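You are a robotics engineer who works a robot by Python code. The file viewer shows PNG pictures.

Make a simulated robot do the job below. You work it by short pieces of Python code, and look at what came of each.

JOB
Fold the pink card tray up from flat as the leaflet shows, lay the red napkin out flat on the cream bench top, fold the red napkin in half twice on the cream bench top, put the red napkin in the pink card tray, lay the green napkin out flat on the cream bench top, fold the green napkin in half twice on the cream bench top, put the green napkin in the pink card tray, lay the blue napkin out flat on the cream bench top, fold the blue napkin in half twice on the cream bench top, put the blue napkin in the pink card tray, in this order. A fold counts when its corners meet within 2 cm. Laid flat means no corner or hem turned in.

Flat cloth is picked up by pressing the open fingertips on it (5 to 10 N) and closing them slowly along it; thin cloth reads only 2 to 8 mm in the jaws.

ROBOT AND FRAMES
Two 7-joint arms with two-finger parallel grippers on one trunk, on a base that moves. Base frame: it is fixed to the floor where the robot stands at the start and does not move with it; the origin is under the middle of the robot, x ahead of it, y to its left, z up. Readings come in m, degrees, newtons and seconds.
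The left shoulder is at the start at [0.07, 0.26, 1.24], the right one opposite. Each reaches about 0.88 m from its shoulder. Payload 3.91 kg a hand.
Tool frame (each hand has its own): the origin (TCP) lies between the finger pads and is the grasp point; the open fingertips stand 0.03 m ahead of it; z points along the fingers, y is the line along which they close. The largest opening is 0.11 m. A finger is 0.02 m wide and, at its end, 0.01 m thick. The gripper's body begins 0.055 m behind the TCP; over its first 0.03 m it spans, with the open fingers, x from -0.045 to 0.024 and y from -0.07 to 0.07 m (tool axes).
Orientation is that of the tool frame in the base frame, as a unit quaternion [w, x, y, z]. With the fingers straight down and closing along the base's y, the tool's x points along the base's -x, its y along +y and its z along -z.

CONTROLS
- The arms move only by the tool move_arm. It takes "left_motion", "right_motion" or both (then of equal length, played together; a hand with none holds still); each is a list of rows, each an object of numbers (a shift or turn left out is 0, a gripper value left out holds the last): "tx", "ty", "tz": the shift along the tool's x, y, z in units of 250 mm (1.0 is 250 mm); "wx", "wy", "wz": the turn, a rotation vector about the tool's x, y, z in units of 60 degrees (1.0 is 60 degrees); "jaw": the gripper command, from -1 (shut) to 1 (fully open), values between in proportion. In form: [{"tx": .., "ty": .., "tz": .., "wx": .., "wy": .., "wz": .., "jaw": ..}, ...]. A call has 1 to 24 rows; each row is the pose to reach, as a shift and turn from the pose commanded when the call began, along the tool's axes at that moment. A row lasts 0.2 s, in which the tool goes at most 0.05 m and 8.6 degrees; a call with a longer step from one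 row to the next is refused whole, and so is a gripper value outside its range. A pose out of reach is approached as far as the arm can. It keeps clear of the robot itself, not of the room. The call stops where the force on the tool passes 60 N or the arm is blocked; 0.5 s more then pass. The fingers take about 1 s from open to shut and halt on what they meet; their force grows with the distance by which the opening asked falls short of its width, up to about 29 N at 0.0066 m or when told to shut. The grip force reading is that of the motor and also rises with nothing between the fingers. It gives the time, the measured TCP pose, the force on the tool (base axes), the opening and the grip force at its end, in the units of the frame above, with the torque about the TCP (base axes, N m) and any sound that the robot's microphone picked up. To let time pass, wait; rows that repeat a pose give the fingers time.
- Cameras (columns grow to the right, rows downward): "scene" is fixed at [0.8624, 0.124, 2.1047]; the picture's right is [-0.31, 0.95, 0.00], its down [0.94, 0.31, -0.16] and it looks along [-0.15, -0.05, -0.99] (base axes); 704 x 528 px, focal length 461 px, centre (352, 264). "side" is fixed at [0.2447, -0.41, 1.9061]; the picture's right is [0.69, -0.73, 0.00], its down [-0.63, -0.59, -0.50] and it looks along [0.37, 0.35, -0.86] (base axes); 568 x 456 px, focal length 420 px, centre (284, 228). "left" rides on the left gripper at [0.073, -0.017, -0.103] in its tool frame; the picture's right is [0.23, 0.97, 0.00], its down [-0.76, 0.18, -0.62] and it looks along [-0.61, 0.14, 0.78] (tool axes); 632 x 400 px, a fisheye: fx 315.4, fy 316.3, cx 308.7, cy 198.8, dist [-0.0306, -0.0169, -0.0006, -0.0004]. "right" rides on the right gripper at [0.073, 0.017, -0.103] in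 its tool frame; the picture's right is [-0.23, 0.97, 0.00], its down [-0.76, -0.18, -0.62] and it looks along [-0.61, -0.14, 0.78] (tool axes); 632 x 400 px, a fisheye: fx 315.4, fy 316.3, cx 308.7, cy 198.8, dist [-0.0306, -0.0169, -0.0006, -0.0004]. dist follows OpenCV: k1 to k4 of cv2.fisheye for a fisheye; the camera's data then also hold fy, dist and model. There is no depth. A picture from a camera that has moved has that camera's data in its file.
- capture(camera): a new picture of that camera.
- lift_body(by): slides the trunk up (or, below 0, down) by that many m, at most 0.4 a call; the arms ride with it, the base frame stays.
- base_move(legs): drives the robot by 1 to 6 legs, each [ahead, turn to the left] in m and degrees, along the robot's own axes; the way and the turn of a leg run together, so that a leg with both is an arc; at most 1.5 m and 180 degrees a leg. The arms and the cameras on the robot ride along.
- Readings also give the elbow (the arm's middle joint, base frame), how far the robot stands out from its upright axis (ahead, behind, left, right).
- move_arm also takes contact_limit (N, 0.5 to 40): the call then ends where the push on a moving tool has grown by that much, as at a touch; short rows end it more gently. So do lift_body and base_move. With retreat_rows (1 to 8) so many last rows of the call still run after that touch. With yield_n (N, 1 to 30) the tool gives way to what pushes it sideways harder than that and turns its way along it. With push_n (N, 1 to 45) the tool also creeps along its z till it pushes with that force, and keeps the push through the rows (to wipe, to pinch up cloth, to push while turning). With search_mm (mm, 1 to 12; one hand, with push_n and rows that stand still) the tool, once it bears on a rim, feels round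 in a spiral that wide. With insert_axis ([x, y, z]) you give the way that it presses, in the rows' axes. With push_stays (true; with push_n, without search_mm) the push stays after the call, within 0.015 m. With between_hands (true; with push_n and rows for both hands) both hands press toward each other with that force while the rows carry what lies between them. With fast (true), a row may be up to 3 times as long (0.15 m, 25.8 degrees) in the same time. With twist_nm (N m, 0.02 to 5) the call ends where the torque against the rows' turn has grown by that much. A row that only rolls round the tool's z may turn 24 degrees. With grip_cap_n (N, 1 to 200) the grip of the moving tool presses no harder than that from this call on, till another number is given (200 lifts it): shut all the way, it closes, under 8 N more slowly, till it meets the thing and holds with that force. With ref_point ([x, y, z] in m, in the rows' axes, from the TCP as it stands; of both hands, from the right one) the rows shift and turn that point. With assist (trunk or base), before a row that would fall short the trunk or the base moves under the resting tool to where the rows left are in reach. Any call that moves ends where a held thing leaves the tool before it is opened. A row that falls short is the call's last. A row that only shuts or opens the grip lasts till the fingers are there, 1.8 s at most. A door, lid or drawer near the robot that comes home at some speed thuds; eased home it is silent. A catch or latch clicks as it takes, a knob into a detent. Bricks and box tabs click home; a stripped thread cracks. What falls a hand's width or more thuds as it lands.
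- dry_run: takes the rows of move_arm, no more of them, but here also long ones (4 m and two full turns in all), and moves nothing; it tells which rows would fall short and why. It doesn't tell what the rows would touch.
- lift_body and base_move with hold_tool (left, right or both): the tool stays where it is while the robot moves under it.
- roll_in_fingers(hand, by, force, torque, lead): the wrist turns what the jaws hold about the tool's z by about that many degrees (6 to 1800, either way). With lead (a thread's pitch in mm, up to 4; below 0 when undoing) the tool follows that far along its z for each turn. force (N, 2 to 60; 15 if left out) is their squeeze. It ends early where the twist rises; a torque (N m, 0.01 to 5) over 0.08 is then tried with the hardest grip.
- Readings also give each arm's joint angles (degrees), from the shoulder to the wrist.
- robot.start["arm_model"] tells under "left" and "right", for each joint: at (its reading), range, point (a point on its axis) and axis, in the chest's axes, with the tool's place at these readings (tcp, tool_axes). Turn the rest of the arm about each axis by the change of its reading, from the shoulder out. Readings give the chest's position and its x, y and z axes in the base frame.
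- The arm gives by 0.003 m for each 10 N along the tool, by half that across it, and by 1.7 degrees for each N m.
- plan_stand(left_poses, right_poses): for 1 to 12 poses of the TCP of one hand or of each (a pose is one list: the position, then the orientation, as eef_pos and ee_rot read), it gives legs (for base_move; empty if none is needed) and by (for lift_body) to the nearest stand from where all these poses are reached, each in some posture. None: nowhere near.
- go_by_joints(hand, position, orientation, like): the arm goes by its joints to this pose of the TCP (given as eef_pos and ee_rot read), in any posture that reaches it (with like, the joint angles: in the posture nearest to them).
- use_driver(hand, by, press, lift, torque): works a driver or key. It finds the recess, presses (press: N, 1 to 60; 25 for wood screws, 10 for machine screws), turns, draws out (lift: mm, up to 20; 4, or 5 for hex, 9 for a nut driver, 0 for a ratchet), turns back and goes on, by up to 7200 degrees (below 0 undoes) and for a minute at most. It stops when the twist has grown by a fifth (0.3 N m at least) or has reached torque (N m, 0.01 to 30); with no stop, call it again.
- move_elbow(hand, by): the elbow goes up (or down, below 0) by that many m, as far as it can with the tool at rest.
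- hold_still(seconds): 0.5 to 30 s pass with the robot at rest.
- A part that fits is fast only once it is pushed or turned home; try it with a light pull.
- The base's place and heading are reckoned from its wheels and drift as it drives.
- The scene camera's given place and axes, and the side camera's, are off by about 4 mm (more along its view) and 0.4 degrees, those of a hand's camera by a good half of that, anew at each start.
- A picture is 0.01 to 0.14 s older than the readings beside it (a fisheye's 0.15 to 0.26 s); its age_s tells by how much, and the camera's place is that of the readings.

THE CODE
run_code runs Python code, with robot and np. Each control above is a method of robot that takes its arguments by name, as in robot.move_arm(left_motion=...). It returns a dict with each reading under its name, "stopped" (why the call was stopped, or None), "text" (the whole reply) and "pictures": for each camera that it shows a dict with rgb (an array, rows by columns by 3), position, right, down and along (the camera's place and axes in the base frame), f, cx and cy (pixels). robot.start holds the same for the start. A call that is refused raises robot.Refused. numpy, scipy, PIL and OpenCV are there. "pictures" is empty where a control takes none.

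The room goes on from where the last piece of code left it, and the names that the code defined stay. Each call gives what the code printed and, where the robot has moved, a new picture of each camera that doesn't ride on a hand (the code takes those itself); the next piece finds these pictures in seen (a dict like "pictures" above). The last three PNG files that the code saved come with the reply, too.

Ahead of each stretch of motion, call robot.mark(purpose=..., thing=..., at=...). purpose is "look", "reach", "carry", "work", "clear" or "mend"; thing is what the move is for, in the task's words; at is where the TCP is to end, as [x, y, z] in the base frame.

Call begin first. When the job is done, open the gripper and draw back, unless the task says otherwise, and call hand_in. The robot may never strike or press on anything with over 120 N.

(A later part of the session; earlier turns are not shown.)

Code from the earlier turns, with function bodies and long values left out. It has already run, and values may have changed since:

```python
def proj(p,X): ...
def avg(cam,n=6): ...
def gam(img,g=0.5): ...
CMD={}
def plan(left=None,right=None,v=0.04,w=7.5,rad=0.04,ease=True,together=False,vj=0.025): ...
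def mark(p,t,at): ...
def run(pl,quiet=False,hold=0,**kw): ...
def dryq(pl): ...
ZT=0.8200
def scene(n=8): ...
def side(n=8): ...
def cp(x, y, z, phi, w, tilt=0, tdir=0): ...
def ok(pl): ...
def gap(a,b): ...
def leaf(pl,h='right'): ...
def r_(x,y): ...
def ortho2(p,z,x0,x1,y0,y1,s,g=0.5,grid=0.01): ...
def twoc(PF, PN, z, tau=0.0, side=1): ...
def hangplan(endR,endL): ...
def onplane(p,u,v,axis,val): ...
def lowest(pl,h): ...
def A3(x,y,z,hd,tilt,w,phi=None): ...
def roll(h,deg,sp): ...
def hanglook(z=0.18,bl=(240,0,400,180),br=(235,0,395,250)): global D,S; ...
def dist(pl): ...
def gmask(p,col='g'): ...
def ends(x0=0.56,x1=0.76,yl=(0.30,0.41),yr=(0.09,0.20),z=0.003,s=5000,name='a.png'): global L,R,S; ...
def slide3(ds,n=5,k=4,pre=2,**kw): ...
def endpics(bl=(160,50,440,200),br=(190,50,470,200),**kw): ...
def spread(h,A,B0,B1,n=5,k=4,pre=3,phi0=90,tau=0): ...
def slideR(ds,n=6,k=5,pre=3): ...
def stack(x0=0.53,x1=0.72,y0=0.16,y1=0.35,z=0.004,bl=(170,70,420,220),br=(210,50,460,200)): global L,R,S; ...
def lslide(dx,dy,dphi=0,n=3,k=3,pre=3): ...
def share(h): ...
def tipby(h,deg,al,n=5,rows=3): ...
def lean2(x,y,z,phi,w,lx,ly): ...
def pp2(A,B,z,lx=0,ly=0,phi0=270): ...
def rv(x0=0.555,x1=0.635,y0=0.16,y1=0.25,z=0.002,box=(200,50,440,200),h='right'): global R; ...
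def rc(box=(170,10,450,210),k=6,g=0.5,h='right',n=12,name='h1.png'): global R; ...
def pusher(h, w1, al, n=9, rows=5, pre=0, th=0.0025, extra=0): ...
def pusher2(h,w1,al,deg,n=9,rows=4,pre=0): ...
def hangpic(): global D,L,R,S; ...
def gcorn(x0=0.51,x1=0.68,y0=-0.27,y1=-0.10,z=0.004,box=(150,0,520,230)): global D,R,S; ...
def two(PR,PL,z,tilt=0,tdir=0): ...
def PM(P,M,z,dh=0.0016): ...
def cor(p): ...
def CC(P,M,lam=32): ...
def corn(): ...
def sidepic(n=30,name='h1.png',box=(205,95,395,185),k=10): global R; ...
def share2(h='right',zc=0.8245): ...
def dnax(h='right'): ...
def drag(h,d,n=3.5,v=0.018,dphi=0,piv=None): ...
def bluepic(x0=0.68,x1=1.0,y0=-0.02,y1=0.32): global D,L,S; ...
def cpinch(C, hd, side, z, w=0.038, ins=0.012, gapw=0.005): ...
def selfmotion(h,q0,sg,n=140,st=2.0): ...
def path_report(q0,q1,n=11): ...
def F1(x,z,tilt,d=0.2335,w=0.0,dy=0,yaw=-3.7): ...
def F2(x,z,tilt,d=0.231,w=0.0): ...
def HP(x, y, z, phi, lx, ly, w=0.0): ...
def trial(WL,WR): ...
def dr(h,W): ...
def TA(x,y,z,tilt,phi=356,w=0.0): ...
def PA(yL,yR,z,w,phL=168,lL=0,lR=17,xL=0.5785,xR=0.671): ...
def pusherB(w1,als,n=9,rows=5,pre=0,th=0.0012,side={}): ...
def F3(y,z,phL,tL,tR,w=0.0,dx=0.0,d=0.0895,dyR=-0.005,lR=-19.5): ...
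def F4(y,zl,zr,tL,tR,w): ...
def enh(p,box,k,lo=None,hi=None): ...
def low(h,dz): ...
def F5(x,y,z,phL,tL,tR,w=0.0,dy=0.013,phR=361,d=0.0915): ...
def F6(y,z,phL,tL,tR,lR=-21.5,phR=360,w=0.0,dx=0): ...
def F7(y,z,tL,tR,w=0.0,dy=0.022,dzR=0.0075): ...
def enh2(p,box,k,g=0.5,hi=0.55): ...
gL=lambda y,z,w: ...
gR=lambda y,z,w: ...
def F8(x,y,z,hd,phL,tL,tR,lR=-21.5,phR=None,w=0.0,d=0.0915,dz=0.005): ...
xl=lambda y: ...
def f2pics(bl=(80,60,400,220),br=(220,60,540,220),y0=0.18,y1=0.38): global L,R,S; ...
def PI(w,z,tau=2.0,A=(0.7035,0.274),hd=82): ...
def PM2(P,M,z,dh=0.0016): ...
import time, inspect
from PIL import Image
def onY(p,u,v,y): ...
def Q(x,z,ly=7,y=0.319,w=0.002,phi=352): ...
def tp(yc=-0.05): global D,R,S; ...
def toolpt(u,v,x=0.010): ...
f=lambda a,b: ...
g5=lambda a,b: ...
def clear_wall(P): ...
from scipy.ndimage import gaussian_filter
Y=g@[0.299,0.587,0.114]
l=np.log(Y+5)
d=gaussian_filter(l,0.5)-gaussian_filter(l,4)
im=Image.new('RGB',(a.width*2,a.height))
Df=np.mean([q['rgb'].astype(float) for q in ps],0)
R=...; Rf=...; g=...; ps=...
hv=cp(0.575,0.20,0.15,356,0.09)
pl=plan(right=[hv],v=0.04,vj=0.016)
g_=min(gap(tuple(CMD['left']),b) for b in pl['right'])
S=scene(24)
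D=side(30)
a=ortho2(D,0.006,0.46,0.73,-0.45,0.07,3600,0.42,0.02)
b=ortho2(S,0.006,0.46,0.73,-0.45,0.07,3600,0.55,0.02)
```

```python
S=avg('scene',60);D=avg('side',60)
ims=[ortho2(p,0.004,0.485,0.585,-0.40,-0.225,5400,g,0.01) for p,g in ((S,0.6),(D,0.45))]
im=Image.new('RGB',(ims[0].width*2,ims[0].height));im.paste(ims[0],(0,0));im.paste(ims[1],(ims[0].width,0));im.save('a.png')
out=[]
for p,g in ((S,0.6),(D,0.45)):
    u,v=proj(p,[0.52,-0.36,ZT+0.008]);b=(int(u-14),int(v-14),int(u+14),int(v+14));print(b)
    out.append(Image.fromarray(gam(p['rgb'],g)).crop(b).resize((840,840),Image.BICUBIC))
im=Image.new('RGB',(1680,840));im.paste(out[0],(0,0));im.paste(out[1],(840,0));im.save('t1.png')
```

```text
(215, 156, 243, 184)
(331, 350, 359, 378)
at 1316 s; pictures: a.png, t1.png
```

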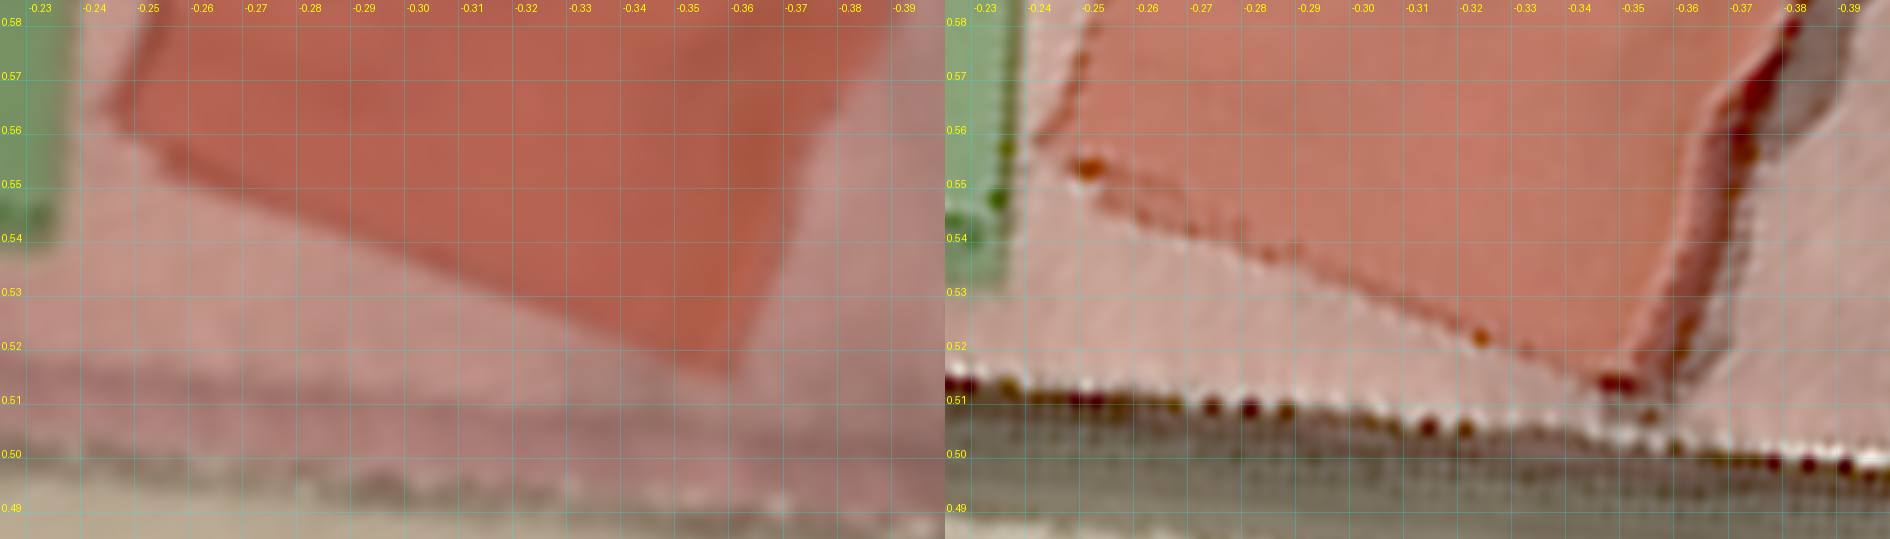

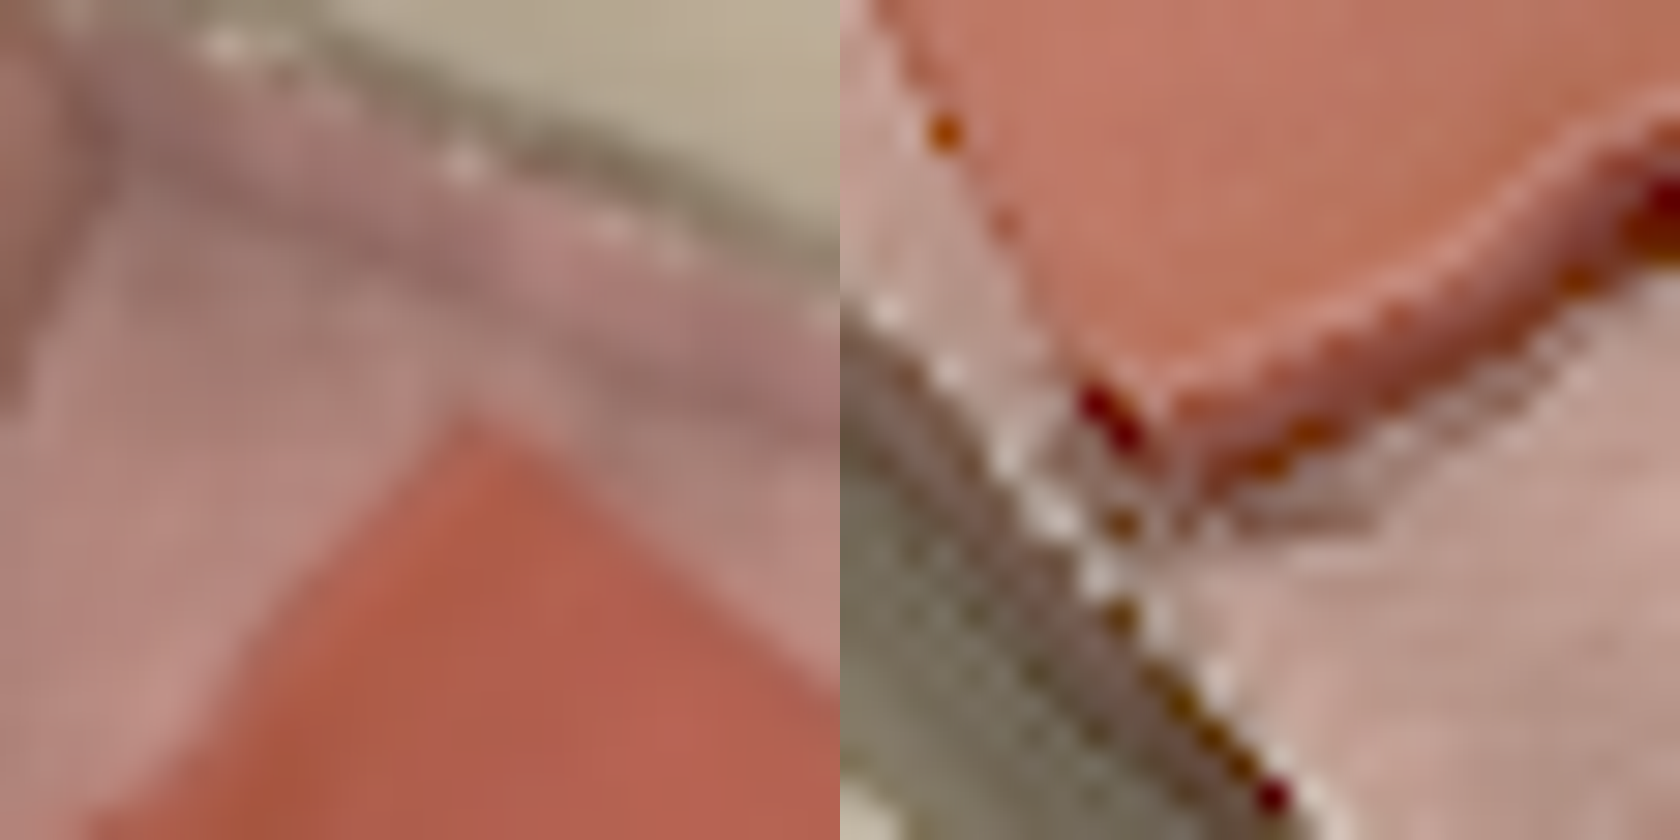

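Request:
hand_in()

```text
Handed in.
```

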